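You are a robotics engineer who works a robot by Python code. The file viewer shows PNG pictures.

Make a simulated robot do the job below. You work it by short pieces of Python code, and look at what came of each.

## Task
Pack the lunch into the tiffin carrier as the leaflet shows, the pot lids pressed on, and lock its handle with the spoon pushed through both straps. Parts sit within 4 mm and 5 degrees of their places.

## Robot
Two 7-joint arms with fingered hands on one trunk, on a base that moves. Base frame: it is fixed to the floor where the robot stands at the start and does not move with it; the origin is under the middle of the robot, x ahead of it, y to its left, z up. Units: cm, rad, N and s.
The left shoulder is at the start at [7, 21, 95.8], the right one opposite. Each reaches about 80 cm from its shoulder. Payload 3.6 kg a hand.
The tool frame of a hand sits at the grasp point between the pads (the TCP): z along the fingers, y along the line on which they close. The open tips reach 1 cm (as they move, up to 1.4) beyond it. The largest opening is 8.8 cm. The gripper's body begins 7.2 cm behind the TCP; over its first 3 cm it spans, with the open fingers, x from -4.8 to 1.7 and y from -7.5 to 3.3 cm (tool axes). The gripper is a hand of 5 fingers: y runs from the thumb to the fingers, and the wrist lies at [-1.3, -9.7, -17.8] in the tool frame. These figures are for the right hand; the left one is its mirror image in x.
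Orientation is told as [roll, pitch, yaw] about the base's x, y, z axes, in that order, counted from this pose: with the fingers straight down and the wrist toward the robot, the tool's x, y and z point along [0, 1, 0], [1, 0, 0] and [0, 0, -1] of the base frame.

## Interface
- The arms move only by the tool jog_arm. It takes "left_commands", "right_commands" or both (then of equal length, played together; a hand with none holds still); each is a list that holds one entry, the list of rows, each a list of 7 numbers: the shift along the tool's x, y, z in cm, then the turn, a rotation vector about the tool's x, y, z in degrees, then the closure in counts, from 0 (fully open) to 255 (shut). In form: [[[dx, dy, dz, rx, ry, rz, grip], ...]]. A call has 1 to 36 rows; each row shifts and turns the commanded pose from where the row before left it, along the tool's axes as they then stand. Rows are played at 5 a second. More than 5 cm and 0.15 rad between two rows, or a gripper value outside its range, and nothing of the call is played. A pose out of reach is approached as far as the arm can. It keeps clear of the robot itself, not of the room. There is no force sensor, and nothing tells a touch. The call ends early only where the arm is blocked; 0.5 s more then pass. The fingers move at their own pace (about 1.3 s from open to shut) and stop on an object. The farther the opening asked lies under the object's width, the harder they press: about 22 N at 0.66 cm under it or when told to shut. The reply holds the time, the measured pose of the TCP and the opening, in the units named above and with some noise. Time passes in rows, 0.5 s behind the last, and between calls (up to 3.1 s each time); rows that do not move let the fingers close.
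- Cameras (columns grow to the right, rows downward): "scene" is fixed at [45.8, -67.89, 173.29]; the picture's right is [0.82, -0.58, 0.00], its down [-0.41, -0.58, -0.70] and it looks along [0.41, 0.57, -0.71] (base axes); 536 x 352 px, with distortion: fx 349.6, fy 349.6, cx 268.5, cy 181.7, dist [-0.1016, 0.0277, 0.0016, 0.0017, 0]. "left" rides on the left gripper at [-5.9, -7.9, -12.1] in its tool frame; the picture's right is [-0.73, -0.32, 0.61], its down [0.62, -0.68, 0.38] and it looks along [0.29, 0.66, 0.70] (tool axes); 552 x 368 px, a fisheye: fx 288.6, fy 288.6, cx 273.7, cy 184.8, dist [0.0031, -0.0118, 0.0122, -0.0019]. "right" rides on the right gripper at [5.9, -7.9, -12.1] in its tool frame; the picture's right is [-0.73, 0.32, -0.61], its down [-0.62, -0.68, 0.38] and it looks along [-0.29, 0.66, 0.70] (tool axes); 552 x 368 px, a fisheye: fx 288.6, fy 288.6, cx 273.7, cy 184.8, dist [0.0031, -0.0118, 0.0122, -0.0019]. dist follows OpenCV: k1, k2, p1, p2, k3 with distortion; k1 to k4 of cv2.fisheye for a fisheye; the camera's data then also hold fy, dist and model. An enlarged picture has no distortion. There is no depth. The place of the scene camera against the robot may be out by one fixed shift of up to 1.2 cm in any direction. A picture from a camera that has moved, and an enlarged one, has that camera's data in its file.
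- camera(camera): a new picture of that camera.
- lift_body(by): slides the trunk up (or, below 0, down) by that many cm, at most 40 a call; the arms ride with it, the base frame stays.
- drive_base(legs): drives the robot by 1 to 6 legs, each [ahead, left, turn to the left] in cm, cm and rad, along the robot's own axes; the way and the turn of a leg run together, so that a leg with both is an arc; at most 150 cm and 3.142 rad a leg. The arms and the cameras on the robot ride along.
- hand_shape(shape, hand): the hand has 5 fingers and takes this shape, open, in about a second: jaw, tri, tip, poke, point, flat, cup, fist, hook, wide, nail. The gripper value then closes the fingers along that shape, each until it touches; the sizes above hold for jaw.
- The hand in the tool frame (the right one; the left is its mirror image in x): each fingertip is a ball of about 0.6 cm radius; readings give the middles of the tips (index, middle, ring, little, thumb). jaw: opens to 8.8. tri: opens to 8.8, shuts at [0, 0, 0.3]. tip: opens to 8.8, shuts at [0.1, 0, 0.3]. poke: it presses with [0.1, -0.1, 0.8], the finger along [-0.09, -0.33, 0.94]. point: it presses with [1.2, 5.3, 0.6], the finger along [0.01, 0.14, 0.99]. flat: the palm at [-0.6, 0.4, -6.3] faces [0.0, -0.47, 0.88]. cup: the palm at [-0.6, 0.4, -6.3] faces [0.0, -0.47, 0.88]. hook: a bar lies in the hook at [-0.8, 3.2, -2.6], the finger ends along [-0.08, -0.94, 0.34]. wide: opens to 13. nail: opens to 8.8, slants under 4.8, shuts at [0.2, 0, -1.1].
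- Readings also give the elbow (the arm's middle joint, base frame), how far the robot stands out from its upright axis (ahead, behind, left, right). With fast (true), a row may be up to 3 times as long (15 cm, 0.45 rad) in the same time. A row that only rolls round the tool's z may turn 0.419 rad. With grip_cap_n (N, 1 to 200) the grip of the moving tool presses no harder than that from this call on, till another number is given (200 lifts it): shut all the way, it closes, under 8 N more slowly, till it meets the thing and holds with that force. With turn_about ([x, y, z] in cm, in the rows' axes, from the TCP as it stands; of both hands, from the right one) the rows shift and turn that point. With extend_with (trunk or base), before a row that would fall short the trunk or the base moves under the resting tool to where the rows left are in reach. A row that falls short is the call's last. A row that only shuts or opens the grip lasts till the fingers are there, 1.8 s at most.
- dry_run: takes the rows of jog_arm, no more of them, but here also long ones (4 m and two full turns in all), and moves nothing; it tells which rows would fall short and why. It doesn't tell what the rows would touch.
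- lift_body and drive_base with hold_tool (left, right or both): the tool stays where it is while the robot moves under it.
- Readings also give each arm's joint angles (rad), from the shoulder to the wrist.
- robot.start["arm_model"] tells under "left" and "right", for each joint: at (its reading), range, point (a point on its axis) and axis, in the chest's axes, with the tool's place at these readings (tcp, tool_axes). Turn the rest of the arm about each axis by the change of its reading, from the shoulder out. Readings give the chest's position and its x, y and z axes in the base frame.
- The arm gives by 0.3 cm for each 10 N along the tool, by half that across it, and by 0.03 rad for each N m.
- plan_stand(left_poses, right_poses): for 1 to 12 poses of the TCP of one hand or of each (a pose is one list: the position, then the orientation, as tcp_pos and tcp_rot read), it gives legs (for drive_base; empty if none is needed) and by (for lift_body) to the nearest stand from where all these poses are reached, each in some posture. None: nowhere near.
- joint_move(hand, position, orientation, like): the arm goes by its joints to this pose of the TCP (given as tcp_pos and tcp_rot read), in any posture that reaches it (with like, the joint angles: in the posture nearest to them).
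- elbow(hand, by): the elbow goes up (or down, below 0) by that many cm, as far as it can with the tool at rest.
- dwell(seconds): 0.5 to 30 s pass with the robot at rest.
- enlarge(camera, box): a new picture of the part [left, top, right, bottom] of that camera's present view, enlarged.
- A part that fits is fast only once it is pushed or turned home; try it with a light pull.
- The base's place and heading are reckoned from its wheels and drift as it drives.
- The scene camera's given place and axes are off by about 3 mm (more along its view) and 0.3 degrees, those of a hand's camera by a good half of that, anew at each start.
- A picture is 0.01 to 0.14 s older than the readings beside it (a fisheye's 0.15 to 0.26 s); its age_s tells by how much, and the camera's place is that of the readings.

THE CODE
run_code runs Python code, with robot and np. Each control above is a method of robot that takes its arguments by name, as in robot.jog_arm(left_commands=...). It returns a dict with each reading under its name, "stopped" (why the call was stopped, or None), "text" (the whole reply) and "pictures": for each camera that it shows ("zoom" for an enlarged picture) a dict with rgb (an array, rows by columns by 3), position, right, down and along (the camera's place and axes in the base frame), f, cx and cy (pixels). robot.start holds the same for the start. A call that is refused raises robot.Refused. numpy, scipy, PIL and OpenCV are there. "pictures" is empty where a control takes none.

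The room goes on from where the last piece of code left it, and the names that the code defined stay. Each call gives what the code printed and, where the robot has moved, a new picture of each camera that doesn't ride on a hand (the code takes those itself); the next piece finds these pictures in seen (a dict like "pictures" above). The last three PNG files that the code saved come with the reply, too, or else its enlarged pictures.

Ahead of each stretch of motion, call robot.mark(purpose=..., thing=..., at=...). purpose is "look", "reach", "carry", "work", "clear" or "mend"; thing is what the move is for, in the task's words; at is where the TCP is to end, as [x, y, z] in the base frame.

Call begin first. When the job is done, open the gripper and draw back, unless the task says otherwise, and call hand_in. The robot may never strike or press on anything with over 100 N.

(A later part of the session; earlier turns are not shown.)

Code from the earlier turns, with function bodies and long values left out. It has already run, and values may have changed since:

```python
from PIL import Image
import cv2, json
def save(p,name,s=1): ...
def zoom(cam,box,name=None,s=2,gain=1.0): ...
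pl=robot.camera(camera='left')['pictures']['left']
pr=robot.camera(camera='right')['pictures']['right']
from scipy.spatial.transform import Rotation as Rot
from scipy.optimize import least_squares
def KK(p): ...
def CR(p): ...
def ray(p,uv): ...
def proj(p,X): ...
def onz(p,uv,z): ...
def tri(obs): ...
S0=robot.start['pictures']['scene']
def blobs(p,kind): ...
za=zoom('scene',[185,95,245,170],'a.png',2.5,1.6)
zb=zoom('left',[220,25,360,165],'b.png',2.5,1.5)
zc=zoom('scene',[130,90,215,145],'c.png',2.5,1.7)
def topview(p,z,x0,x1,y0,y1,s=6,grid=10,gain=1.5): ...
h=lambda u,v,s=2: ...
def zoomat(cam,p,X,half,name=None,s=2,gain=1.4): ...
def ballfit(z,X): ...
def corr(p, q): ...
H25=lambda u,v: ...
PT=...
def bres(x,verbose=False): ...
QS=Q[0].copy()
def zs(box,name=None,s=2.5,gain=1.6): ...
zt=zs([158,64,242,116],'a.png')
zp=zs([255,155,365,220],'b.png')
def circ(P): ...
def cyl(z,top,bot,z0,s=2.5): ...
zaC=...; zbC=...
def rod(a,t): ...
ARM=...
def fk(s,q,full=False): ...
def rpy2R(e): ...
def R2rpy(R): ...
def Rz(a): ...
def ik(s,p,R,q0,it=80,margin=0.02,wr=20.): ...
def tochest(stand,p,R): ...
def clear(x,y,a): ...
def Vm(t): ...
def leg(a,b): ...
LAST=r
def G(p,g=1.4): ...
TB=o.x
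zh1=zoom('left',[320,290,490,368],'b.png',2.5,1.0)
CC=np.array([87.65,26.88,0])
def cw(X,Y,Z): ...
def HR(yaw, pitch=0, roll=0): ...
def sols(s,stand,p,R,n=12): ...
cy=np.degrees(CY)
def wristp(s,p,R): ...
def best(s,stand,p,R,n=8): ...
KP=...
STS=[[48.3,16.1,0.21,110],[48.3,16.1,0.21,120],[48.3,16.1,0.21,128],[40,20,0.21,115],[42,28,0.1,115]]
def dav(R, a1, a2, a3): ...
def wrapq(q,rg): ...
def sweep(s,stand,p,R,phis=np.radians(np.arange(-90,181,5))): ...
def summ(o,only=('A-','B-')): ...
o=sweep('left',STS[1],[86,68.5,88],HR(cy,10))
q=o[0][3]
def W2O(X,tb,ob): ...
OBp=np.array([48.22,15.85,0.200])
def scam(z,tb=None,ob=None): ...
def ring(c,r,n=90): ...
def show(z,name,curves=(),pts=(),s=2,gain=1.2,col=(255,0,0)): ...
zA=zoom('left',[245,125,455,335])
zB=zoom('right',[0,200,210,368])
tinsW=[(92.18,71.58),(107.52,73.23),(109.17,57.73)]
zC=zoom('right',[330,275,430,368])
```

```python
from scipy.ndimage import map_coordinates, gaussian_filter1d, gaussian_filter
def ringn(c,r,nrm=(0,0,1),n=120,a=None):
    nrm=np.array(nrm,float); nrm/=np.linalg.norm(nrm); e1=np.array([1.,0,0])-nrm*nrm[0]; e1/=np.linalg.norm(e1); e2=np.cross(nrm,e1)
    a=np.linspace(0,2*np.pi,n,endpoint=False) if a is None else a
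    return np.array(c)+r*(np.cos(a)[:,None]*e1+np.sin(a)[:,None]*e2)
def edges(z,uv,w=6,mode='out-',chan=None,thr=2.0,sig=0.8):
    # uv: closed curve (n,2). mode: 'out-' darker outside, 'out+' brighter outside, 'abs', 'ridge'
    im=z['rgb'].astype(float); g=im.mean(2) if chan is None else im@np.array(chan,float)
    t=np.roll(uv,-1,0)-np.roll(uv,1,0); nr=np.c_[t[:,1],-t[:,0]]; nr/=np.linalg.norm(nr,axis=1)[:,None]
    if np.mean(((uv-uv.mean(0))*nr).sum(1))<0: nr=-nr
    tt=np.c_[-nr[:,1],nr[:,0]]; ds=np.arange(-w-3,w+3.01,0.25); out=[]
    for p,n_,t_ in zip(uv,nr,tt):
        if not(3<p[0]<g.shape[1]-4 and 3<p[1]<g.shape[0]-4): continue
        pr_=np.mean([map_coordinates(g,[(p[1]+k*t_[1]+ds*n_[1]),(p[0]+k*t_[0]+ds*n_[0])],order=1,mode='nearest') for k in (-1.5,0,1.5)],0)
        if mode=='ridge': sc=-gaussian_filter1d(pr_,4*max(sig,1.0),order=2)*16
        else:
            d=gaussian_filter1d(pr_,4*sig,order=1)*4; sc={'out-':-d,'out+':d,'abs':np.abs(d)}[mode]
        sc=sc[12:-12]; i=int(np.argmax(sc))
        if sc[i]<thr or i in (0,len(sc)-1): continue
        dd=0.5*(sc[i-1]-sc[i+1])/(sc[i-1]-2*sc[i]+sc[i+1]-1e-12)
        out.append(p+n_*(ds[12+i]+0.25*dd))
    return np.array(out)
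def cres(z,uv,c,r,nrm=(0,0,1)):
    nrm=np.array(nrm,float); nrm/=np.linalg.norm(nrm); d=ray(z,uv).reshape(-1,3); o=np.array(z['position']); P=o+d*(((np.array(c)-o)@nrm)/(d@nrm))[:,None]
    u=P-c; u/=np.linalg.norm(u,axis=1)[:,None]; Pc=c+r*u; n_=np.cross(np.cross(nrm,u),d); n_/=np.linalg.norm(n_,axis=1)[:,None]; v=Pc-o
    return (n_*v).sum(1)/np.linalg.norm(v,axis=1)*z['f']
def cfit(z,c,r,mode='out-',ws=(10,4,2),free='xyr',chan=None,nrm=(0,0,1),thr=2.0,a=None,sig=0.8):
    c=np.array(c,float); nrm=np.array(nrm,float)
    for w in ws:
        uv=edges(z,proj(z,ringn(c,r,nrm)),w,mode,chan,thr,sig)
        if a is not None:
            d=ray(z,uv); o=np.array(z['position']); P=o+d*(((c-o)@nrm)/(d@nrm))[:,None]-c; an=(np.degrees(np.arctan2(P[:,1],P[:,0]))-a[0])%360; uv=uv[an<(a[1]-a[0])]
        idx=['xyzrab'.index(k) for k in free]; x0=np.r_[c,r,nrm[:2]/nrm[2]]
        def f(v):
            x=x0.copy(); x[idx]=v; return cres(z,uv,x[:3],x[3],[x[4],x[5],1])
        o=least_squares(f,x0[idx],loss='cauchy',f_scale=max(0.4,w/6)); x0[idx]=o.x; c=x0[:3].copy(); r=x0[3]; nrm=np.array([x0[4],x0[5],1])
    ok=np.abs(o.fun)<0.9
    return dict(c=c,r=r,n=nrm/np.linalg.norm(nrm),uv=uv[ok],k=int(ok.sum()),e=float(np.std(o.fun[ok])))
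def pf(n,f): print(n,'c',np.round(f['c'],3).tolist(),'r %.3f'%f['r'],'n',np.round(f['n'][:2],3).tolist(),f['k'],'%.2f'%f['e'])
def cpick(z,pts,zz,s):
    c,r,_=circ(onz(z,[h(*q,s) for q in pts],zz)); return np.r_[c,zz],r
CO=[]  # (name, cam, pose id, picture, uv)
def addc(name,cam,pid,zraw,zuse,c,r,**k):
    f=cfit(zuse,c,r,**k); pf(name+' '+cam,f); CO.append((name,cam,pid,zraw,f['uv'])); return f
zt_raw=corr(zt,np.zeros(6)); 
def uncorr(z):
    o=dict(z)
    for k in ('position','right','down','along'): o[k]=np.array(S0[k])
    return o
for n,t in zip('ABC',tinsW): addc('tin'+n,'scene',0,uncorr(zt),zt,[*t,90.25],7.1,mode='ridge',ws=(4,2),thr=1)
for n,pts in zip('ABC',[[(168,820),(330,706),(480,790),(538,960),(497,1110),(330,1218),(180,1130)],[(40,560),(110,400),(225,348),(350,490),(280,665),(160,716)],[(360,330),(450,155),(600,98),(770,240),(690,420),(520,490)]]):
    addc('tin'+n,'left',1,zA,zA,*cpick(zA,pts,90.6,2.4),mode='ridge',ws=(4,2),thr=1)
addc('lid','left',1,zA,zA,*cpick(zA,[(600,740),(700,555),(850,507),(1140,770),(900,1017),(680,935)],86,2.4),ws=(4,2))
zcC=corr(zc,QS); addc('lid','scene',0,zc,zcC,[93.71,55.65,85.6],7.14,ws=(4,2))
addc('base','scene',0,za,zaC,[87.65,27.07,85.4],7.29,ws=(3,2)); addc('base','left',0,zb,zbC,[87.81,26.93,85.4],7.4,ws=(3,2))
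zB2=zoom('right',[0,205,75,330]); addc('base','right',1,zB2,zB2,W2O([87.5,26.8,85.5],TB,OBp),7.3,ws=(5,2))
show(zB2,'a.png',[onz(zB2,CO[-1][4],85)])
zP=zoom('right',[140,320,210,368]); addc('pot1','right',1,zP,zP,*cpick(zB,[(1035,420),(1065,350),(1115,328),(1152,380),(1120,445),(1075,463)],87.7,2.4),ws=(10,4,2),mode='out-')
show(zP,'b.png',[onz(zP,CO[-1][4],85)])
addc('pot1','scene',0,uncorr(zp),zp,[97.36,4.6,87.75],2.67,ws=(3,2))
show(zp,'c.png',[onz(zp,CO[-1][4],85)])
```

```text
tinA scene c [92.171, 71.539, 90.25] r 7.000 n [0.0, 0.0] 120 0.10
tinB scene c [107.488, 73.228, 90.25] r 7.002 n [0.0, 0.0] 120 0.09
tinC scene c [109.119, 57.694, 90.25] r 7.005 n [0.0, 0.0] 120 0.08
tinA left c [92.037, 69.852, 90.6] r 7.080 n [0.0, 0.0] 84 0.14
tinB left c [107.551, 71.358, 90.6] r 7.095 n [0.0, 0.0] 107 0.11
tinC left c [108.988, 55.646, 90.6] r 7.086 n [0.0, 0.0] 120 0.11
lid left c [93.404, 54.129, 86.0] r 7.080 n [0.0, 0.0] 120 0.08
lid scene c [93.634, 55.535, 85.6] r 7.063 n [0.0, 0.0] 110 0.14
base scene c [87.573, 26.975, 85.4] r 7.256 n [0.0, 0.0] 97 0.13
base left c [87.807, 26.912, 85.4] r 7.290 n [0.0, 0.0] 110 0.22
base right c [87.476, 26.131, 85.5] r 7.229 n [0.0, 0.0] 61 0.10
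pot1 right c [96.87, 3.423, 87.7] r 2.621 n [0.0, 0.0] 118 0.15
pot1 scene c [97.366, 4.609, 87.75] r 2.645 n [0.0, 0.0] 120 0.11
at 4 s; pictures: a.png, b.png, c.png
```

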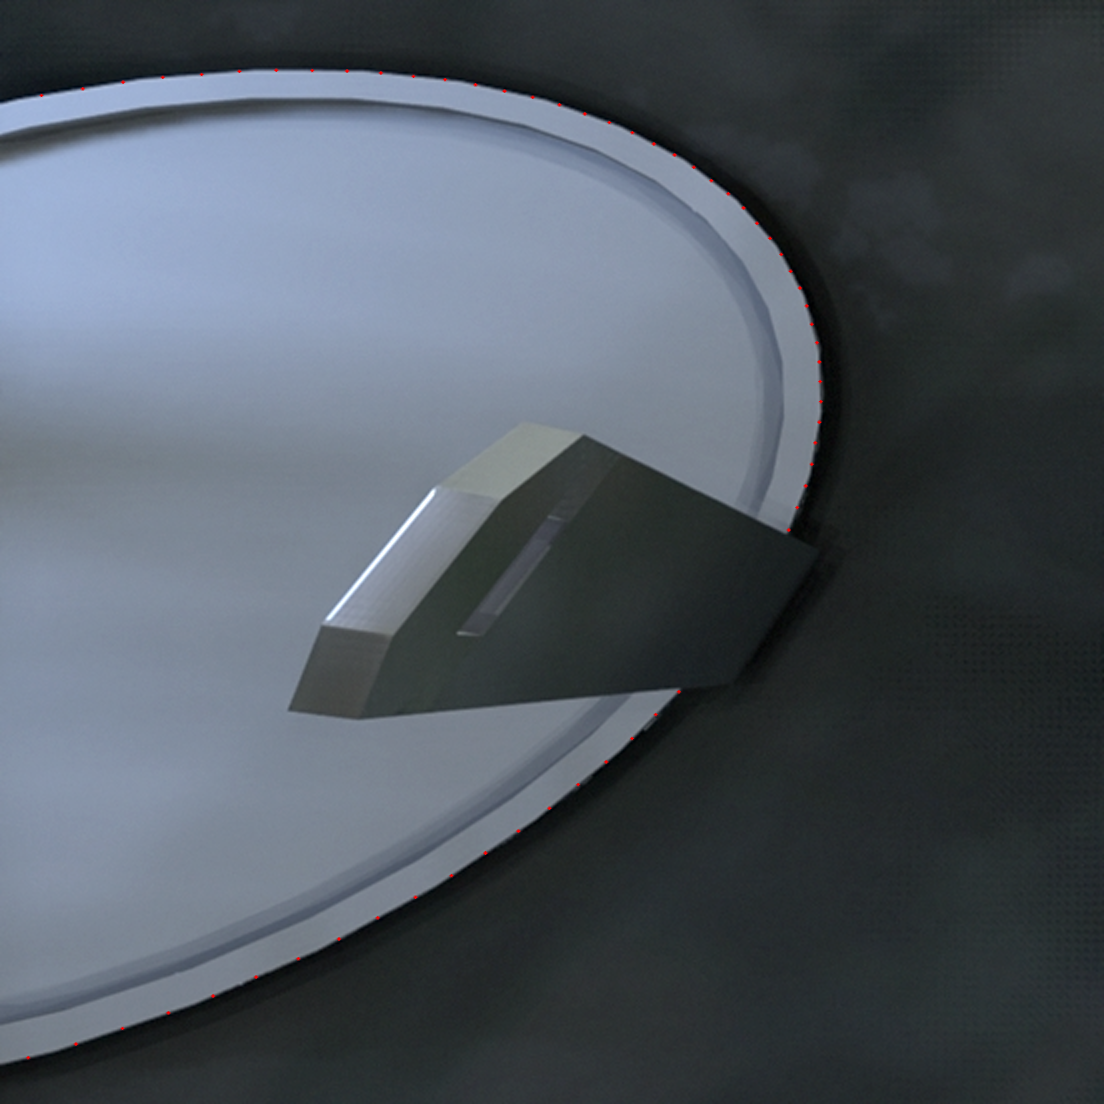

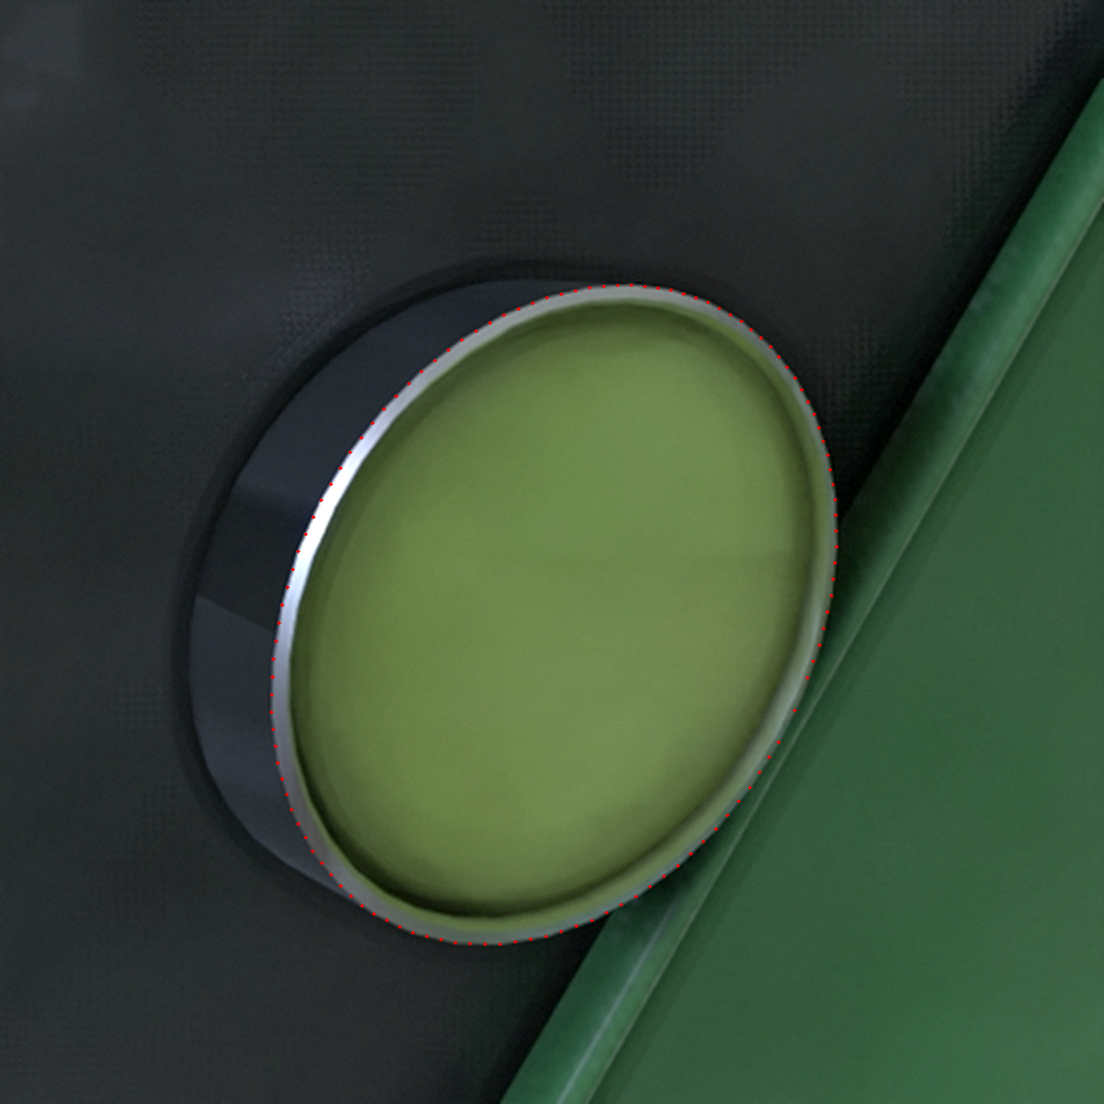

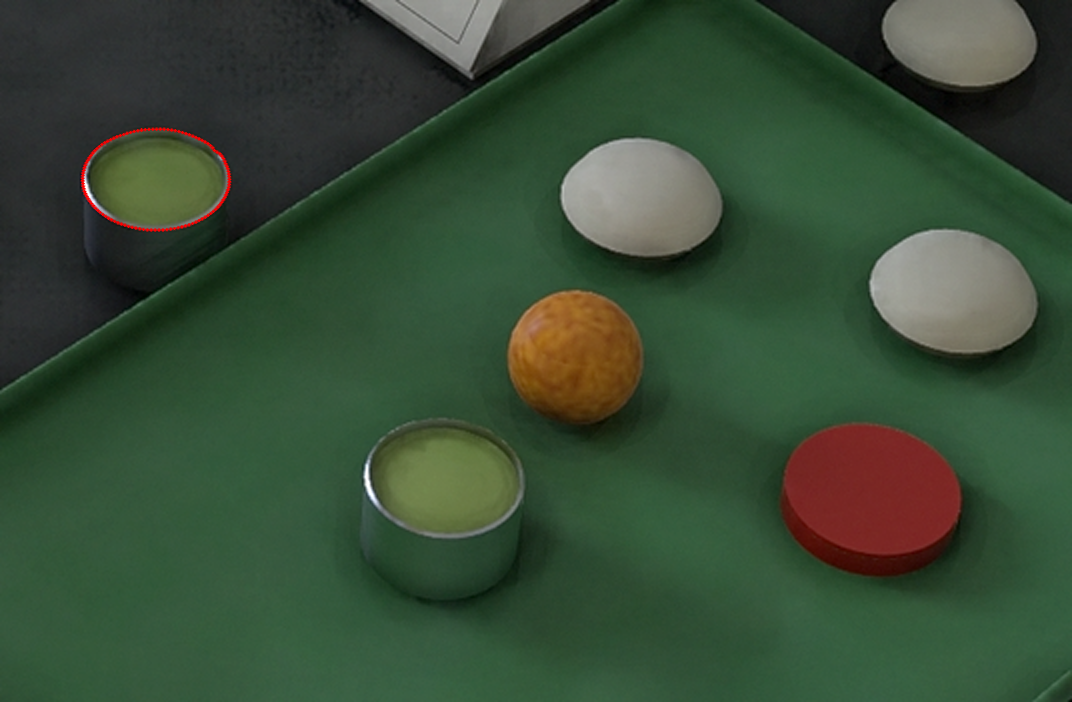

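```python
# generic bundle: landmarks live in the present wheel frame
PO=[]  # (name, cam, pid, picture, uv, sigma rad)
for n,v in PT.items():
    if n.startswith('screw') : 
        for cam,z,c in v: PO.append((n,cam,0,z,np.array(c),0.0008))
    else:
        for cam,z,c in v: PO.append((n,cam,0,z,np.array(c),0.0004))
for n,a,b in [('plRB',(672,438),(797,496)),('plRF',(768,594),(690,545)),('plLF',(130,801),(383,280)),('sptip',(91,1024),(202,268))]:
    PO.append((n,'left',1,zh1,np.array(H25(*a)),0.0006)); PO.append((n,'scene',0,zc,np.array(H25(*b)),0.0004))
PO.append(('leaf','left',1,zA,np.array(h(916,231,2.4)),0.001))
PO.append(('topR','right',1,zB2,np.array(h(412,561)),0.0006))
PO+= [('leafR','right',1,zB,np.array(h(1249,166,2.4)),0.002),('leafR','scene',0,uncorr(zp),np.array(H25(590,96)),0.0005),('leafR','left',0,zb,np.array(H25(1126,98)),0.0008)]
for n,X,z in [('b2',[129.22,-24.84,86.88],zC),('b4',[123.43,-39.01,86.88],zC),('b0',[78.01,8.16,86.88],zB)]:
    c,a,e=ballfit(z,W2O(X,TB,OBp)); print(n,c,a,e); PO.append((n,'right',1,z,c,0.0006 if n!='b0' else 0.002))
STAND={0:0}  # pid -> stand; others belong to the present stand
CUR=1
PAR={}
def par(k,v=None):
    if k not in PAR: PAR[k]=np.array(v,float)
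    return PAR[k]
par('scene',QS); par('mleft',np.zeros(6)); par('mright',np.zeros(6)); par('T0',[0,-0.1,-0.011])
PIV=np.array([85.,20,0])
def cal(z,cam,pid=None,P=None):
    P=PAR if P is None else P
    if cam=='scene': o=corr(z,P['scene']); st=0
    else:
        C=CR(z).T; m=P['m'+cam]; q=np.r_[C@m[:3],C@m[3:]]
        k='n%s%s'%(cam,pid)
        if k in P: q=q+P[k]
        o=corr(z,q); st=STAND.get(pid,CUR)
    if st!=CUR:
        t=P['T%d'%st]; R=Rz(t[2]); o['position']=R@(o['position']-PIV)+PIV+[t[0],t[1],0]
        for k in ('right','down','along'): o[k]=R@o[k]
    return o
def solve(extra=lambda P:[],verbose=True,fixed=()):
    for n,cam,pid,*_ in PO+CO:
        if cam!='scene': par('n%s%s'%(cam,pid),np.zeros(6))
    for n in set(o[0] for o in PO):
        if 'p'+n not in PAR: par('p'+n,tri([(cal(z,cam,pid),uv) for m,cam,pid,z,uv,sg in PO if m==n])[0])
    keys=[k for k in PAR if k not in fixed]; sz=np.cumsum([0]+[len(PAR[k]) for k in keys])
    def un(x):
        P=dict(PAR); P.update({k:x[sz[i]:sz[i+1]] for i,k in enumerate(keys)}); return P
    def f(x,vb=False):
        P=un(x); r=[]
        for n,cam,pid,z,uv,sg in PO:
            e=(proj(cal(z,cam,pid,P),P['p'+n])-uv)/z['f']/sg; r+=list(e)
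            if vb and np.abs(e).max()>2: print('  pt',n,cam,pid,e)
        for n,cam,pid,z,uv in CO:
            c=P['c'+n]; u=uv[::max(1,len(uv)//16)]; e=cres(cal(z,cam,pid,P),u,c[:3],c[3]); r+=list(e/max(0.5,z['f']*0.0003))
            if vb and np.abs(e).mean()>0.5: print('  circ',n,cam,pid,np.abs(e).mean().round(2))
        r+=list(P['scene'][:3]/0.9)+list(P['scene'][3:]/0.005)
        for k in P:
            if k[0]=='m': r+=list(P[k][:3]/0.16)+list(P[k][3:]/0.003)
            if k[0]=='n': r+=list(P[k][:3]/0.07)+list(P[k][3:]/0.001)
        return np.r_[r,extra(P)]
    o=least_squares(f,np.concatenate([PAR[k] for k in keys]),loss='soft_l1',x_scale='jac',max_nfev=25)
    PAR.update(un(o.x)); f(o.x,verbose); print('cost',o.cost,len(o.fun))
for n,v in {'tinA':[92,70,90.6,7.05],'tinB':[107.5,71.4,90.6,7.05],'tinC':[109,55.6,90.6,7.05],'lid':[93.4,54.1,86,7.08],'base':[87.5,26.1,85.5,7.25],'pot1':[96.9,3.4,87.7,2.63]}.items(): par('c'+n,v)
def ex(P):
    r=[(P['pb%d'%j][2]-P['pb0'][2])/0.03 for j in (2,3,4)]+[(P['ptopL'][2]-P['ptopR'][2])/0.05]
    r+=[(P['ctin'+k][i]-P['ctinA'][i])/0.01 for k in 'BC' for i in (2,3)]+[(P[k][2]-P['pplRB'][2])/0.03 for k in ('pplRF','pplLF')]
    return r
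import time; t=time.time(); solve(ex); print(time.time()-t)
for k in PAR:
    if k[0] in 'smnT': print(k,PAR[k][:3].round(4).tolist(),np.degrees(PAR[k][3:]))
    else: print(k,PAR[k])
```

```text
b2 [159.02 129.  ] 0.03473391953917032 0.3688647071309811
b4 [293.55 410.42] 0.03139589590908633 0.23857405063299647
b0 [186.46 421.37] 0.05777090963389602 0.2387400170925447
  pt topL scene 0 [-0.43  3.9 ]
  pt topR scene 0 [-4.43  6.12]
  pt stool right 0 [-19.21  -3.85]
  pt h1l scene 0 [-0.86  2.04]
cost 83.8819470666251 412
43.94397783279419
scene [0.2149, 0.2703, -2.0829] [0.15 0.3  0.05]
mleft [0.046, -0.0548, 0.3213] [ 0.02  0.02 -0.05]
mright [-0.0096, -0.0051, -0.0294] [-0.01  0.06 -0.02]
T0 [-0.0533, -0.3186, -0.0115] []
ctinA [92.2  69.55 90.88  6.94]
ctinB [107.39  71.02  90.88   6.94]
ctinC [108.82  55.63  90.88   6.94]
clid [93.66 54.2  85.94  7.01]
cbase [87.46 26.21 85.47  7.23]
cpot1 [96.82  3.61 87.98  2.6 ]
nleft0 [0.0084, -0.0692, -0.1556] [-0.04  0.02 -0.07]
nright0 [-0.0953, -0.2771, 0.049] [-0.18 -0.04 -0.07]
nleft1 [0.1401, 0.0914, -0.2582] [0.01 0.01 0.02]
nright1 [-0.0023, 0.0886, -0.0167] [0.03 0.02 0.04]
pb2 [128.36 -25.89  86.74]
pplRF [81.52 52.12 85.87]
ph2r [73.92 13.79 51.72]
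pb1 [103.65 -11.32  87.18]
ph2l [72.7  26.42 51.84]
pplRB [84.9  52.46 85.87]
ph1l [72.66 26.4  72.84]
pplLF [79.9  69.19 85.88]
pscrew1 [19.73 10.59 24.22]
ph1r [73.92 13.7  72.8 ]
pb4 [122.43 -39.93  86.72]
ph3l [72.73 26.47 29.17]
pleafR [111.84   3.69  84.78]
psptip [75.65 71.42 86.81]
ptopL [ 84.42  32.94 105.77]
pb0 [77.74  7.7  86.74]
pscrew2 [18.55 15.21 24.09]
pstool [ 50.69 -36.81  49.78]
pleaf [107.65  45.46  85.37]
pscrew3 [ 18.33 -14.59  24.33]
ptopR [ 90.62  19.38 105.8 ]
ph3r [73.95 13.83 29.13]
pb3 [132.01 -36.92  86.73]
at 4 s; pictures: none, as the robot has not moved
```

```python
def meas(s,r=None):
    r=LAST if r is None else r; return np.array(r[s+'_tcp_pos'],float),rpy2R(r[s+'_tcp_rot'])
def stand(r=None):
    r=LAST if r is None else r; c=r['chest position']; a=r['chest axes'][0]; return [c[0],c[1],np.arctan2(a[1],a[0]),c[2]]
def brief(r,hands=('left','right')):
    print('t',r['clock'],'stopped',r['stopped'],'chest',r['chest position'])
    for s in hands:
        print(' ',s,r[s+'_tcp_pos'],np.degrees(r[s+'_tcp_rot']).round(1).tolist(),'w',r[s+'_grip_width'],'q',np.round(r[s+'_joint angles'],2).tolist(),'elb',r[s+'_elbow'])
robot.mark(purpose='reach',thing='first tin',at=[88.2,54.5,118.5])
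r=robot.lift_body(by=18,hold_tool='both'); LAST=r; brief(r)
```

```text
t 7.2 stopped None chest [48.35, 15.87, 113.89]
  left [88.4, 54.61, 118.39] [-0.1, 0.1, 11.6] w 8.77 q [-0.05, 2.29, 0.37, 1.92, 1.99, -1.0, 0.61] elb [50.0, 60.2, 134.56]
  right [101.42, 11.26, 112.31] [0.0, 0.1, 11.3] w 8.74 q [2.52, 0.69, -2.21, 1.95, 1.64, -1.08, 1.17] elb [78.78, -17.81, 133.08]
at 7 s; pictures: scene
```

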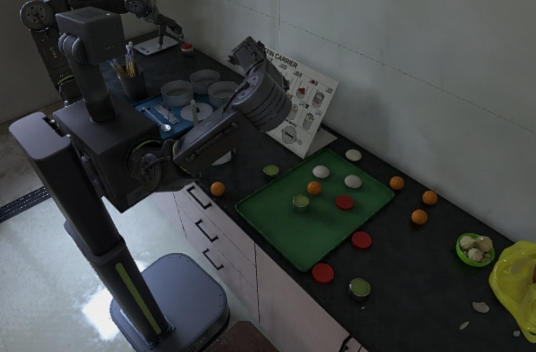

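```python
from scipy.spatial.transform import Slerp
CMD={s:meas(s) for s in ('left','right')}; GRIP={'left':0.,'right':0.}
def g_of(w): return float(np.clip(255*(1-w/8.8),0,255))
def rv(Ra,Rb): return Rot.from_matrix(Ra.T@Rb).as_rotvec()
def plan(s,wps,v=3.6,w=0.13,blend=3.0,start=None,vend=None):
    # wps: (p,R,grip or None[,speed]) ; returns poses per row
    p0,Ra=CMD[s] if start is None else start; N=[(np.array(p0,float),Ra,GRIP[s],v)]
    for a in wps:
        N.append((np.array(a[0],float) if a[0] is not None else N[-1][0],a[1] if a[1] is not None else N[-1][1],N[-1][2] if len(a)<3 or a[2] is None else a[2],a[3] if len(a)>3 else v))
    def lerp(a,b,t): return (a[0]+(b[0]-a[0])*t,a[1]@Rot.from_rotvec(rv(a[1],b[1])*t).as_matrix(),a[2]+(b[2]-a[2])*t,b[3])
    L=[max(np.linalg.norm(b[0]-a[0]),np.linalg.norm(rv(a[1],b[1]))*v/w,1e-3) for a,b in zip(N,N[1:])]
    bl=[0]+[min(blend if np.isscalar(blend) else blend[i],0.48*L[i],0.48*L[i+1]) for i in range(len(L)-1)]+[0]
    D=[N[0]]
    for i in range(len(L)):
        t0,t1=bl[i]/L[i],1-bl[i+1]/L[i]
        for t in np.linspace(t0,t1,max(3,int(L[i]*3)))[1:]: D.append(lerp(N[i],N[i+1],t))
        if i<len(L)-1 and bl[i+1]>0:
            A=lerp(N[i],N[i+1],t1); B=lerp(N[i+1],N[i+2],bl[i+1]/L[i+1])
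            for t in np.linspace(0,1,14)[1:]:
                x=lerp(lerp(A,N[i+1],t),lerp(N[i+1],B,t),t); D.append((x[0],x[1],x[2],A[3]+(B[3]-A[3])*t))
    ds=np.array([max(np.linalg.norm(b[0]-a[0]),np.linalg.norm(rv(a[1],b[1]))*v/w,1e-6) for a,b in zip(D,D[1:])])
    vv=np.array([d[3] for d in D],float); acc=1.3; vv[0]=min(vv[0],0.5); vv[-1]=min(vv[-1],0.3)
    for i in range(len(ds)): vv[i+1]=min(vv[i+1],np.sqrt(vv[i]**2+2*acc*ds[i]))
    for i in range(len(ds))[::-1]: vv[i]=min(vv[i],np.sqrt(vv[i+1]**2+2*acc*ds[i]))
    T=np.r_[0,np.cumsum(ds/(0.5*(vv[1:]+vv[:-1])))]; n=max(1,int(np.ceil(T[-1]))); out=[]
    for t in np.linspace(0,T[-1],n+1)[1:]:
        i=min(np.searchsorted(T,t,'right')-1,len(ds)-1); out.append(lerp(D[i],D[i+1],(t-T[i])/(T[i+1]-T[i]))[:3])
    return out
def torows(s,poses,start=None):
    p,R=CMD[s] if start is None else start; rows=[]
    for q,Rq,g in poses:
        rows.append([float(x) for x in np.r_[R.T@(q-p),np.degrees(rv(R,Rq)),round(g)]]); p,R=q,Rq
    return rows
def lag(s):
    p,R=meas(s); return (p-CMD[s][0]).round(2),np.degrees(CMD[s][1]@rv(CMD[s][1],R)).round(2)
def play(d,quiet=False,**kw):
    global LAST
    n=max(len(v) for v in d.values()); d={s:list(v)+[v[-1]]*(n-len(v)) for s,v in d.items()}
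    k=int(np.ceil(n/36)); cuts=np.linspace(0,n,k+1).round().astype(int)
    for a,b in zip(cuts,cuts[1:]):
        r=robot.jog_arm(**{s+'_commands':[torows(s,v[a:b])] for s,v in d.items()},**kw); LAST=r
        for s,v in d.items(): CMD[s]=v[b-1][:2]; GRIP[s]=round(v[b-1][2])
        bad=r['stopped'] is not None or any(np.linalg.norm(lag(s)[0])>1.2 for s in d)
        if bad:
            print('!!',r['text']); 
            for s in d: CMD[s]=meas(s)
            raise RuntimeError('move fell short')
    if not quiet:
        brief(r,list(d))
        for s in d: print('  lag',*lag(s))
    return r
def go(s,wps,v=3.6,w=0.13,blend=3.0,**kw): return play({s:plan(s,wps,v,w,blend)},**kw)
def grip(s,g,**kw): return play({s:[(CMD[s][0],CMD[s][1],g)]},**kw)
def dry(s,wps,start=None,**k):
    P=[(np.array(a[0],float),a[1],GRIP[s]) for a in wps]
    r=robot.dry_run(**{s+'_commands':[torows(s,P)]}); print('dry:',r['text'])
def jmove(s,p,R,like=None):
    global LAST
    kw={} if like is None else {'like':[float(x) for x in like]}
    r=robot.joint_move(hand=s,position=[float(x) for x in p],orientation=[float(x) for x in R2rpy(R)],**kw); LAST=r; CMD[s]=(np.array(p,float),R); brief(r,[s]); print('  lag',*lag(s)); return r
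def mark(purpose,thing,at): robot.mark(purpose=purpose,thing=thing,at=[round(float(x),1) for x in at])
def dirv(deg): return np.array([np.cos(np.radians(deg)),np.sin(np.radians(deg)),0])
UP=np.array([0,0,1.])
CC=np.r_[PAR['cbase'][:2],0]; d_=PAR['ptopL']-PAR['ptopR']; CY=np.arctan2(d_[1],d_[0])-np.pi/2; cy=np.degrees(CY); print(cy)
tA=PAR['ctinA'][:3].copy(); gA=tA-6.94*dirv(42)
for dz in (6,-2.5):
  o=sweep('left',stand(),gA+dz*UP,HR(42,8)); print(summ(o))
  for a in o:
    if a[1]=='B-' and round(a[0])%20==0: print(round(a[0]),a[2].round(2),a[3])
dry('left',[(gA+6*UP,HR(42,8)),(gA-2.5*UP,HR(42,8)),(gA+8*UP,HR(42,8)),(cw(0,-13,100),HR(cy,0)),(cw(0,-7,89),HR(cy,0))])
```

```text
24.55661212187094
A- 95..155 best 115 m0.34 ; B- 85..95 best 95 m0.16
A- 105..160 best 119 m0.40 ; B- 65..105 best 100 m0.27
80 0.11 [ 0.19  1.28 -0.35  2.12  0.51 -1.3   1.25]
100 0.27 [ 1.57  1.44 -1.9   2.12  0.57 -1.14  1.53]
dry: left hand would fall short: row 4, 5 (row 4: joint 4 at its end (1 is at the shoulder); short by 31.6 cm and 0.244 rad; another posture of the arm reaches the last pose; with extend_with the robot looks for a place from which the rows are in reach)
left fingertips at the last pose, as now bent (base frame): [[85.7, 24.8, 88.9], [85.2, 26.1, 88.8], [84.6, 27.4, 89.1], [83.9, 28.5, 90.7], [76.4, 21.2, 88.9]]
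at 7 s; pictures: scene
```

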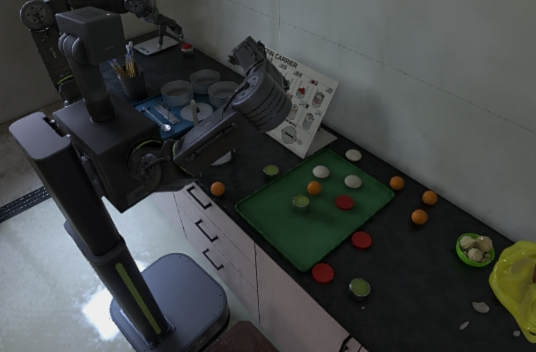

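```python
tC=PAR['ctinC'][:3].copy(); RT=HR(cy,6); gC=tC-6.94*dirv(cy)
for n,p in [('pre',gC+6*UP),('grasp',gC-2.5*UP),('up',gC+[-3,-5,16]),('over',cw(-7,0,111)),('top',cw(0,-3,111)),('mid',cw(0,-3,100)),('low',cw(0,-3,90)),('place',cw(0,-7,88.5)),('place3',cw(0,-7,99.5))]:
    o=sweep('left',stand(),p,RT); print(n,p,summ(o))
    if n=='pre':
        for a in o:
            if a[1]=='B-' and round(a[0])%10==0 and a[0]>80: print('   ',round(a[0]),a[2].round(2),a[3])
```

```text
pre [102.51  52.75  96.88] A- 115..135 best 125 m0.15 ; B- 75..130 best 110 m0.40
    90 0.18 [ 1.56  0.93 -1.57  1.78  0.88 -1.24  1.2 ]
    100 0.29 [ 1.78  0.91 -1.86  1.78  0.95 -1.13  1.29]
    110 0.4 [ 1.97  0.86 -2.12  1.78  1.01 -1.01  1.38]
    120 0.22 [ 2.12  0.78 -2.34  1.78  1.07 -0.89  1.46]
    130 0.03 [ 2.23  0.68 -2.53  1.78  1.12 -0.77  1.55]
grasp [102.51  52.75  88.38] A- 130..135 best 135 m0.04 ; B- -35..130 best 110 m0.46
up [ 99.51  47.75 106.88] A- 100..135 best 110 m0.22 ; B- 95..135 best 115 m0.28
over [ 84.55  32.58 111.  ] B- 130..155 best 140 m0.15
top [ 84.73  24.97 111.  ] B- 140..165 best 150 m0.21
mid [ 84.73  24.97 100.  ] B- 135..180 best 145 m0.16
low [84.73 24.97 90.  ] B- 135..170 best 145 m0.19
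place [81.1  23.31 88.5 ] B- 140..160 best 145 m0.13
place3 [81.1  23.31 99.5 ] B- 140..180 best 145 m0.09
at 7 s; pictures: none, as the robot has not moved
```

```python
mark('reach','first tin',gC-2.5*UP)
r=jmove('left',gC+6*UP,RT,like=[1.97,0.86,-2.12,1.78,1.01,-1.01,1.38])
def pic(cam,name=None,s=2,gain=1.3):
    p=robot.camera(camera=cam)['pictures'][cam]
    if name: save(G(p,gain),name,s)
    return p
pL=pic('left','a.png')
dry('left',[(gC-2.5*UP,RT),(gC+5*UP,RT),(gC+[-3,-5,16],RT),(cw(-9,3,111),RT),(cw(0,-3,111),RT),(cw(0,-3,90),RT),(cw(0,-7,90),RT),(cw(0,-7,88.5),RT)])
```

```text
t 11.3 stopped None chest [48.41, 15.81, 113.97]
  left [102.56, 52.6, 96.91] [-0.1, -6.1, 24.5] w 8.77 q [1.91, 0.89, -2.04, 1.79, 0.98, -1.06, 1.36] elb [66.71, 63.15, 119.88]
  lag [ 0.05 -0.15  0.03] [-0.02 -0.09 -0.04]
dry: every row is in reach
left fingertips at the last pose, as now bent (base frame): [[85.7, 24.9, 88.8], [85.3, 26.2, 88.7], [84.6, 27.5, 89.0], [83.8, 28.5, 90.6], [76.6, 21.2, 87.9]]
at 11 s; pictures: scene, a.png
```

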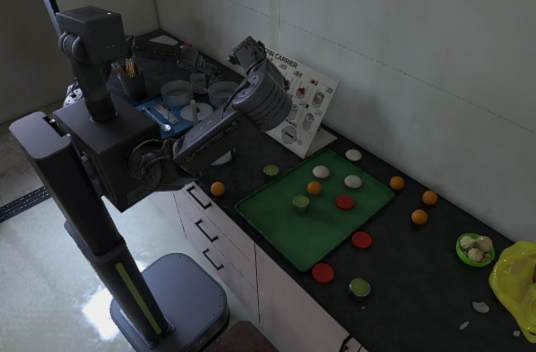

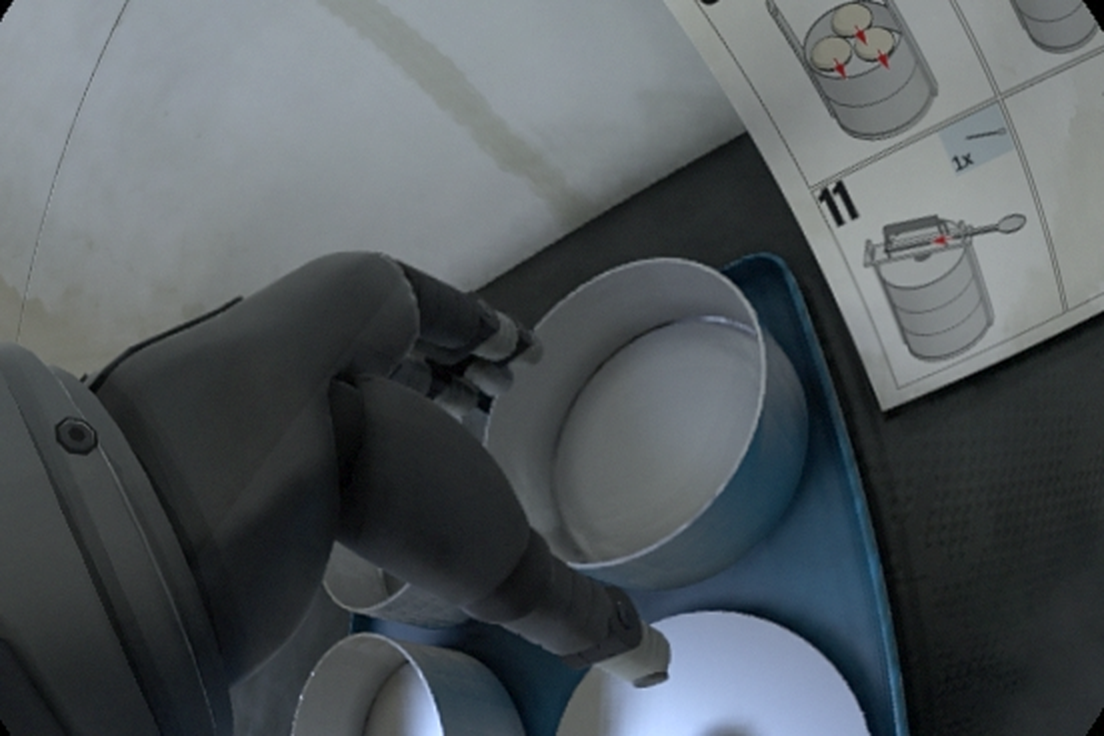

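```python
PID=[1]
def newpid(): PID[0]+=1; return PID[0]
def boxfor(p,X,m=8,minh=31):
    u=proj(p,X).reshape(-1,2); H,W=p['rgb'].shape[:2]; lo=u.min(0)-m; hi=u.max(0)+m
    return [int(np.clip(lo[0],0,W-12)),int(np.clip(lo[1],0,H-12)),int(np.clip(hi[0],12,W)),int(np.clip(hi[1],12,H))]
def zc_(cam,X,m=8):
    p=robot.camera(camera=cam)['pictures'][cam]; z=zoom(cam,boxfor(cal(p,cam,'x'),X,m)); return z,cal(z,cam,'x')
pid=newpid()
z,zz=zc_('left',ring(tC,7.2)); f=addc('tinC','left',pid,z,zz,tC,6.94,mode='ridge',ws=(8,4,2),free='xyz',thr=1,sig=1.5); print(tC)
show(zz,'a.png',[ringn(f['c'],6.94)])
mark('reach','first tin',gC-2.5*UP)
r=go('left',[(gC+1.5*UP,RT,g_of(4.5)),(gC-2.5*UP,RT,g_of(2.5))],v=2.5,blend=1); print(r['left_fingertips'])
pL=pic('left','b.png')
```

```text
tinC left c [108.904, 55.455, 91.194] r 6.940 n [0.0, 0.0] 86 0.16
[108.82  55.63  90.88]
t 12.9 stopped None chest [48.42, 15.81, 113.95]
  left [102.46, 52.58, 88.54] [-0.2, -6.1, 24.5] w 2.66 q [1.74, 0.86, -2.08, 1.75, 0.79, -0.96, 1.51] elb [68.2, 63.0, 116.24]
  lag [-0.05 -0.17  0.16] [-0.13 -0.14 -0.05]
[[-0.5, 1.66, 0.32], [0.86, 1.86, 0.26], [2.35, 1.95, -0.03], [3.57, 2.12, -1.02], [-0.04, -1.56, 0.17]]
at 13 s; pictures: scene, a.png, b.png
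```

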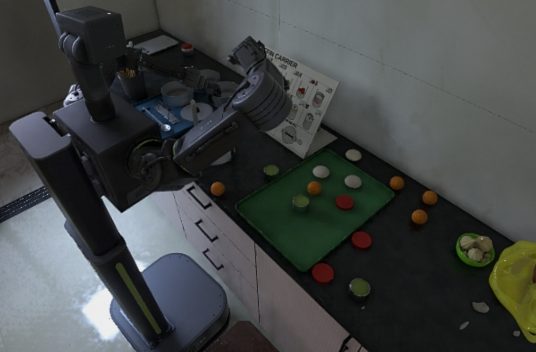

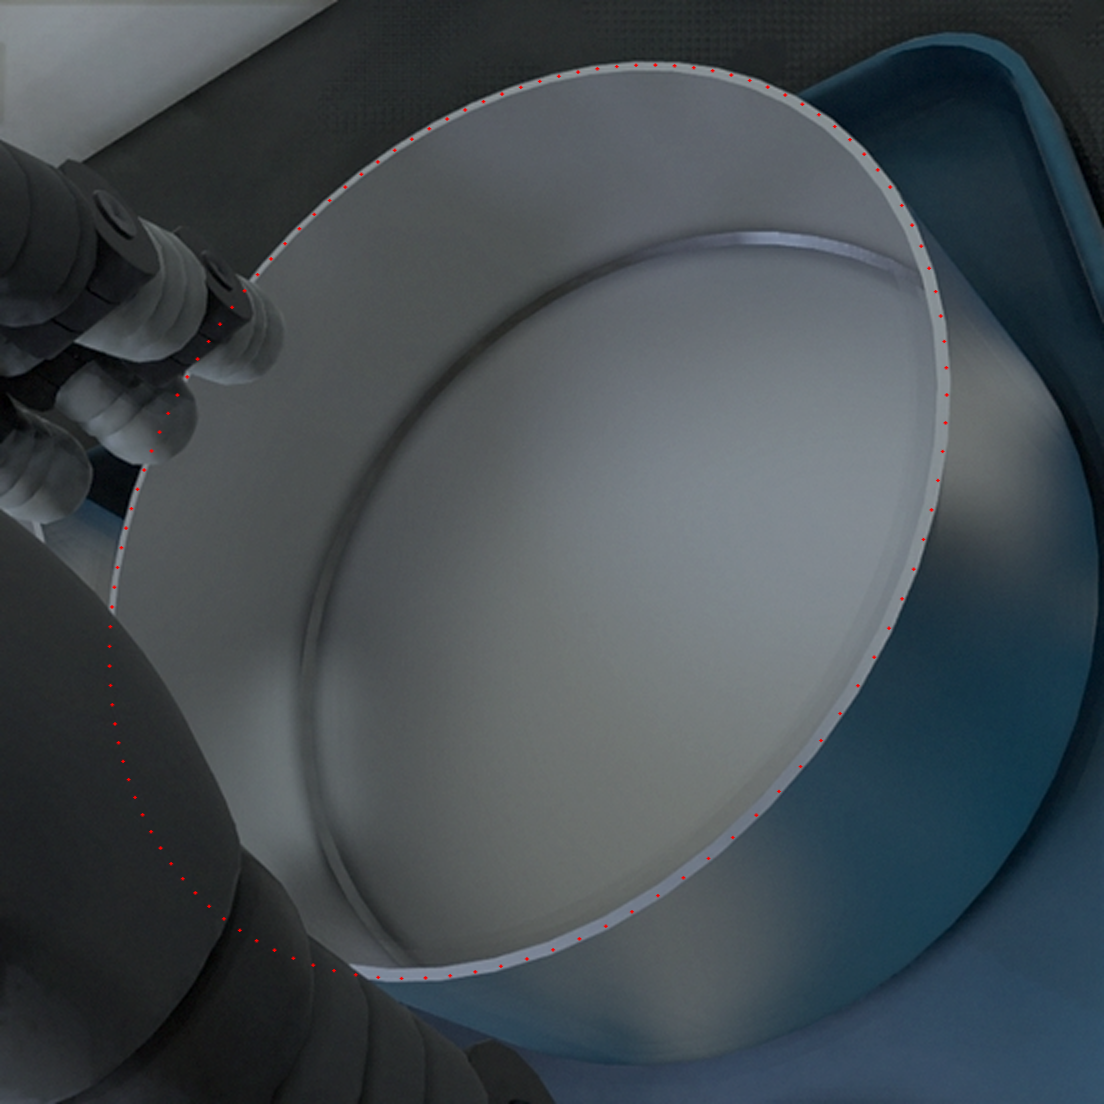

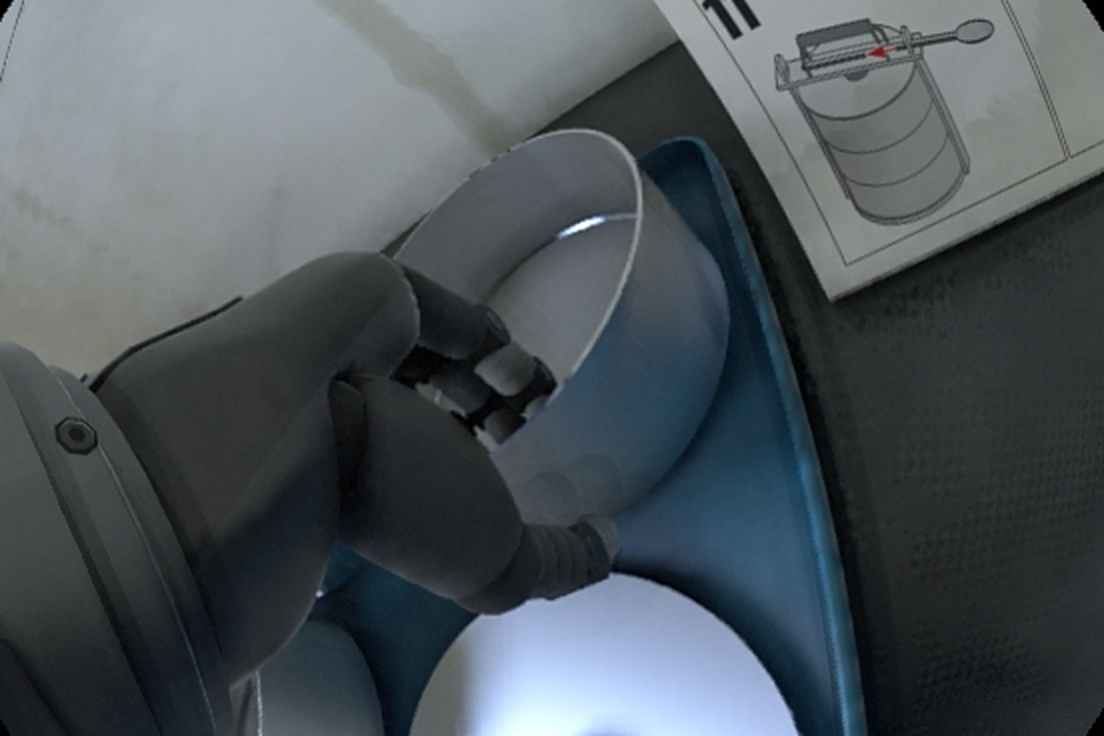

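```python
def camtool(s,p,pose):
    return pose[1].T@(np.array(p['position'])-pose[0]),(pose[1].T@CR(p).T).T
print(camtool('left',pl,meas('left',robot.start))[0],camtool('right',pr,meas('right',robot.start))[0])
print('pre',camtool('left',z,(gC+6*UP,RT))[0],'now cmd',camtool('left',pL,CMD['left'])[0],'now meas',camtool('left',pL,meas('left'))[0])
print(np.round(camtool('left',pL,CMD['left'])[1],4).tolist())
print(np.round(camtool('left',z,(gC+6*UP,RT))[1],4).tolist())
print(np.round(camtool('left',pl,meas('left',robot.start))[1],4).tolist())
pid=newpid()
z,zz=zc_('left',ring(tC,7.2)); f=addc('tinC','left',pid,z,zz,f['c'],6.94,mode='ridge',ws=(10,4,2),free='xyz',thr=1,sig=1.5)
show(zz,'a.png',[ringn(f['c'],6.94)])
for r_ in (6.8,6.94,7.05,7.2):
    out=[]
    for n,cam,pid_,zr,uv in CO:
        if n=='tinC':
            zq_=zr if cam=='left' else cal(zr,cam,pid_)
            o=least_squares(lambda x:cres(zq_,uv,x,r_),tC); out.append(o.x)
    print(r_,*out)
pR=pic('right','b.png')
```

```text
[ -6.06  -7.72 -12.11] [  5.9   -7.99 -12.19]
pre [ -6.09  -7.82 -12.18] now cmd [ -6.03  -7.87 -12.24] now meas [ -5.95  -7.76 -12.06]
[[-0.727, -0.3223, 0.6063], [0.6225, -0.682, 0.3839], [0.2897, 0.6565, 0.6964]]
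[[-0.7272, -0.3219, 0.6064], [0.622, -0.6824, 0.3838], [0.2903, 0.6562, 0.6964]]
[[-0.7252, -0.3229, 0.6082], [0.6243, -0.681, 0.3827], [0.2905, 0.6572, 0.6954]]
tinC left c [108.905, 55.518, 90.922] r 6.940 n [0.0, 0.0] 61 0.26
6.8 [107.64  53.36  92.35] [107.89  55.3   92.21] [108.43  55.1   91.74] [108.44  55.15  91.3 ]
6.94 [108.93  55.85  90.73] [108.43  55.47  91.42] [108.67  55.34  91.4 ] [108.68  55.39  91.13]
7.05 [109.94  57.81  89.46] [108.85  55.6   90.8 ] [108.86  55.53  91.13] [108.87  55.58  90.99]
7.2 [111.32  60.47  87.72] [109.43  55.78  89.96] [109.12  55.78  90.77] [109.13  55.84  90.8 ]
at 13 s; pictures: a.png, b.png
```

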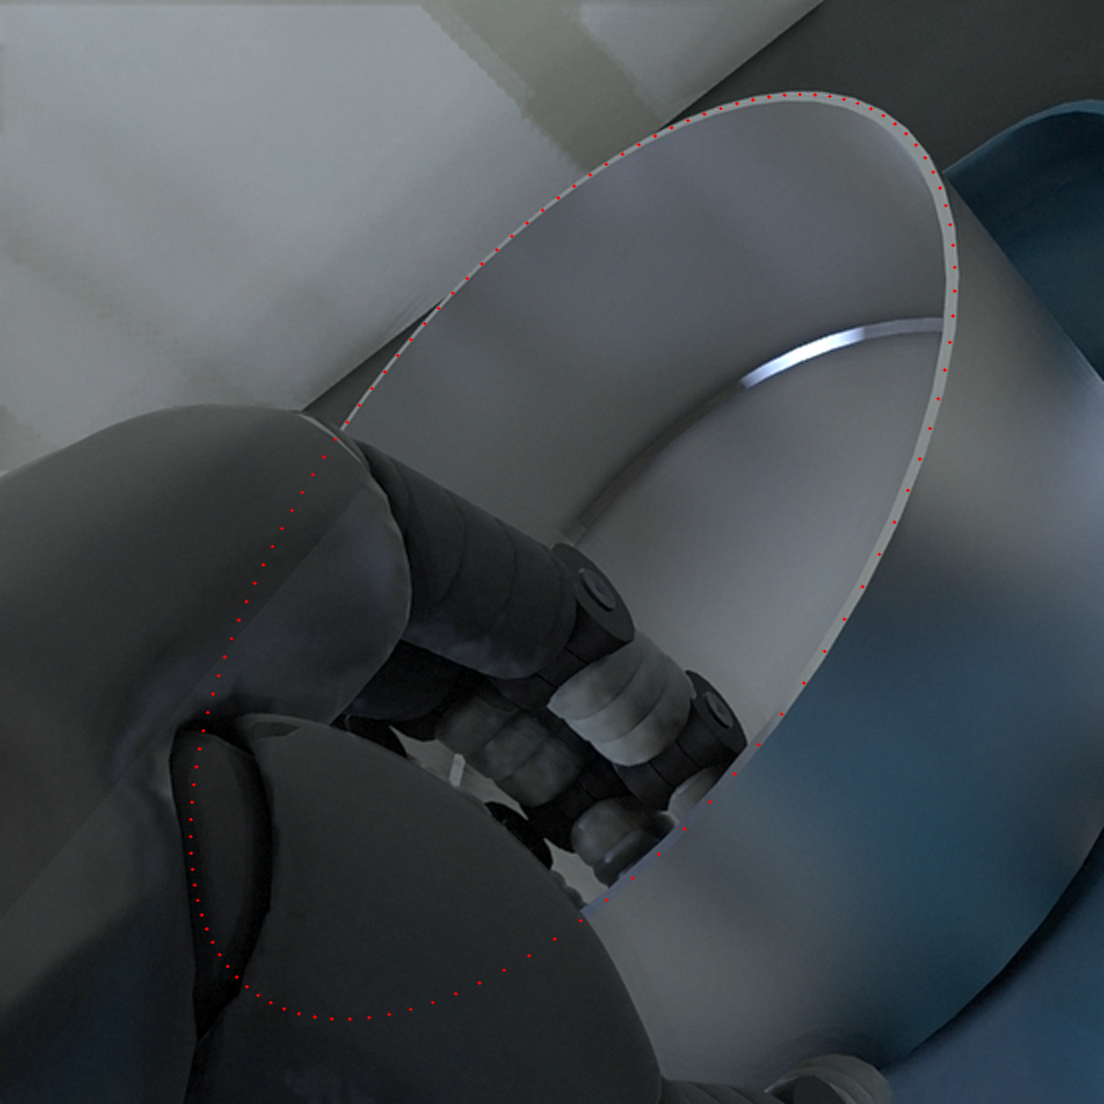

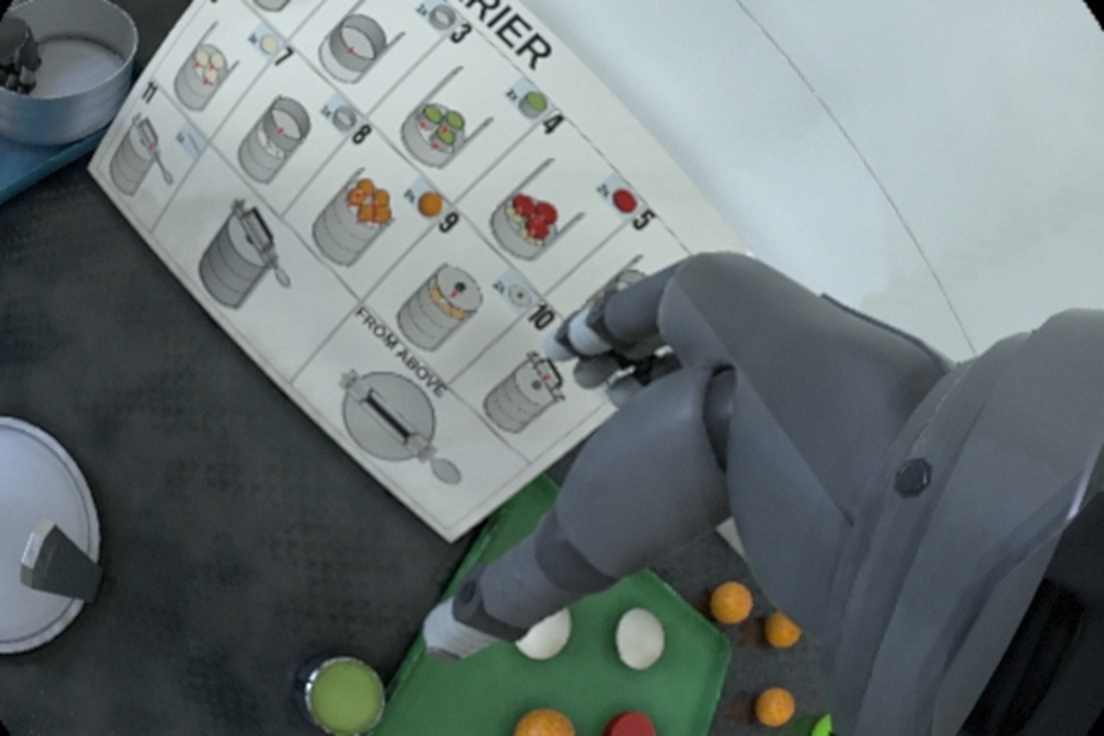

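```python
RTIN=7.0
def held(cam,c0,r,mode='ridge',ws=(12,6,3,2),n0=(0,0,1),name=None,m=14,free='xyzab',**k):
    z,zz=zc_(cam,ringn(c0,r+0.2,n0),m); f=cfit(zz,c0,r,mode=mode,ws=ws,free=free,nrm=n0,thr=k.pop('thr',1),sig=k.pop('sig',1.5),**k); pf('held '+cam,f)
    if name: show(zz,name,[ringn(f['c'],f['r'],f['n'])])
    return f
mark('carry','first tin',cw(0,-7,88.8))
r=grip('left',255); print(r['left_fingertips'])
f=held('left',[108.95,55.6,90.85],RTIN,name='a.png')
r=go('left',[(gC+3.5*UP,RT,255)],v=2.5); print(r['left_fingertips'])
pL=pic('left','b.png')
```

```text
t 15.0 stopped None chest [48.42, 15.8, 113.95]
  left [102.45, 52.57, 88.52] [-0.1, -6.0, 24.4] w 0.02 q [1.74, 0.86, -2.08, 1.75, 0.79, -0.96, 1.5] elb [68.2, 63.0, 116.24]
  lag [-0.06 -0.18  0.14] [-0.07  0.01 -0.15]
[[-0.54, 0.45, 0.48], [0.93, 0.53, 0.31], [2.33, 0.73, 0.01], [3.58, 1.62, -1.0], [-0.13, -0.5, 0.17]]
held left c [108.622, 55.635, 90.961] r 7.000 n [0.005, -0.001] 59 0.19
t 16.4 stopped None chest [48.48, 15.83, 113.9]
  left [102.52, 52.57, 94.3] [-0.1, -5.8, 24.7] w 0.02 q [1.87, 0.88, -2.05, 1.78, 0.94, -1.03, 1.4] elb [66.84, 63.42, 118.9]
  lag [ 0.01 -0.18 -0.08] [-0.17  0.09  0.13]
[[-0.62, 0.46, 0.4], [0.93, 0.53, 0.31], [2.2, 0.77, -0.01], [3.52, 1.4, -0.95], [-0.11, -0.49, 0.21]]
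at 16 s; pictures: scene, a.png, b.png
```

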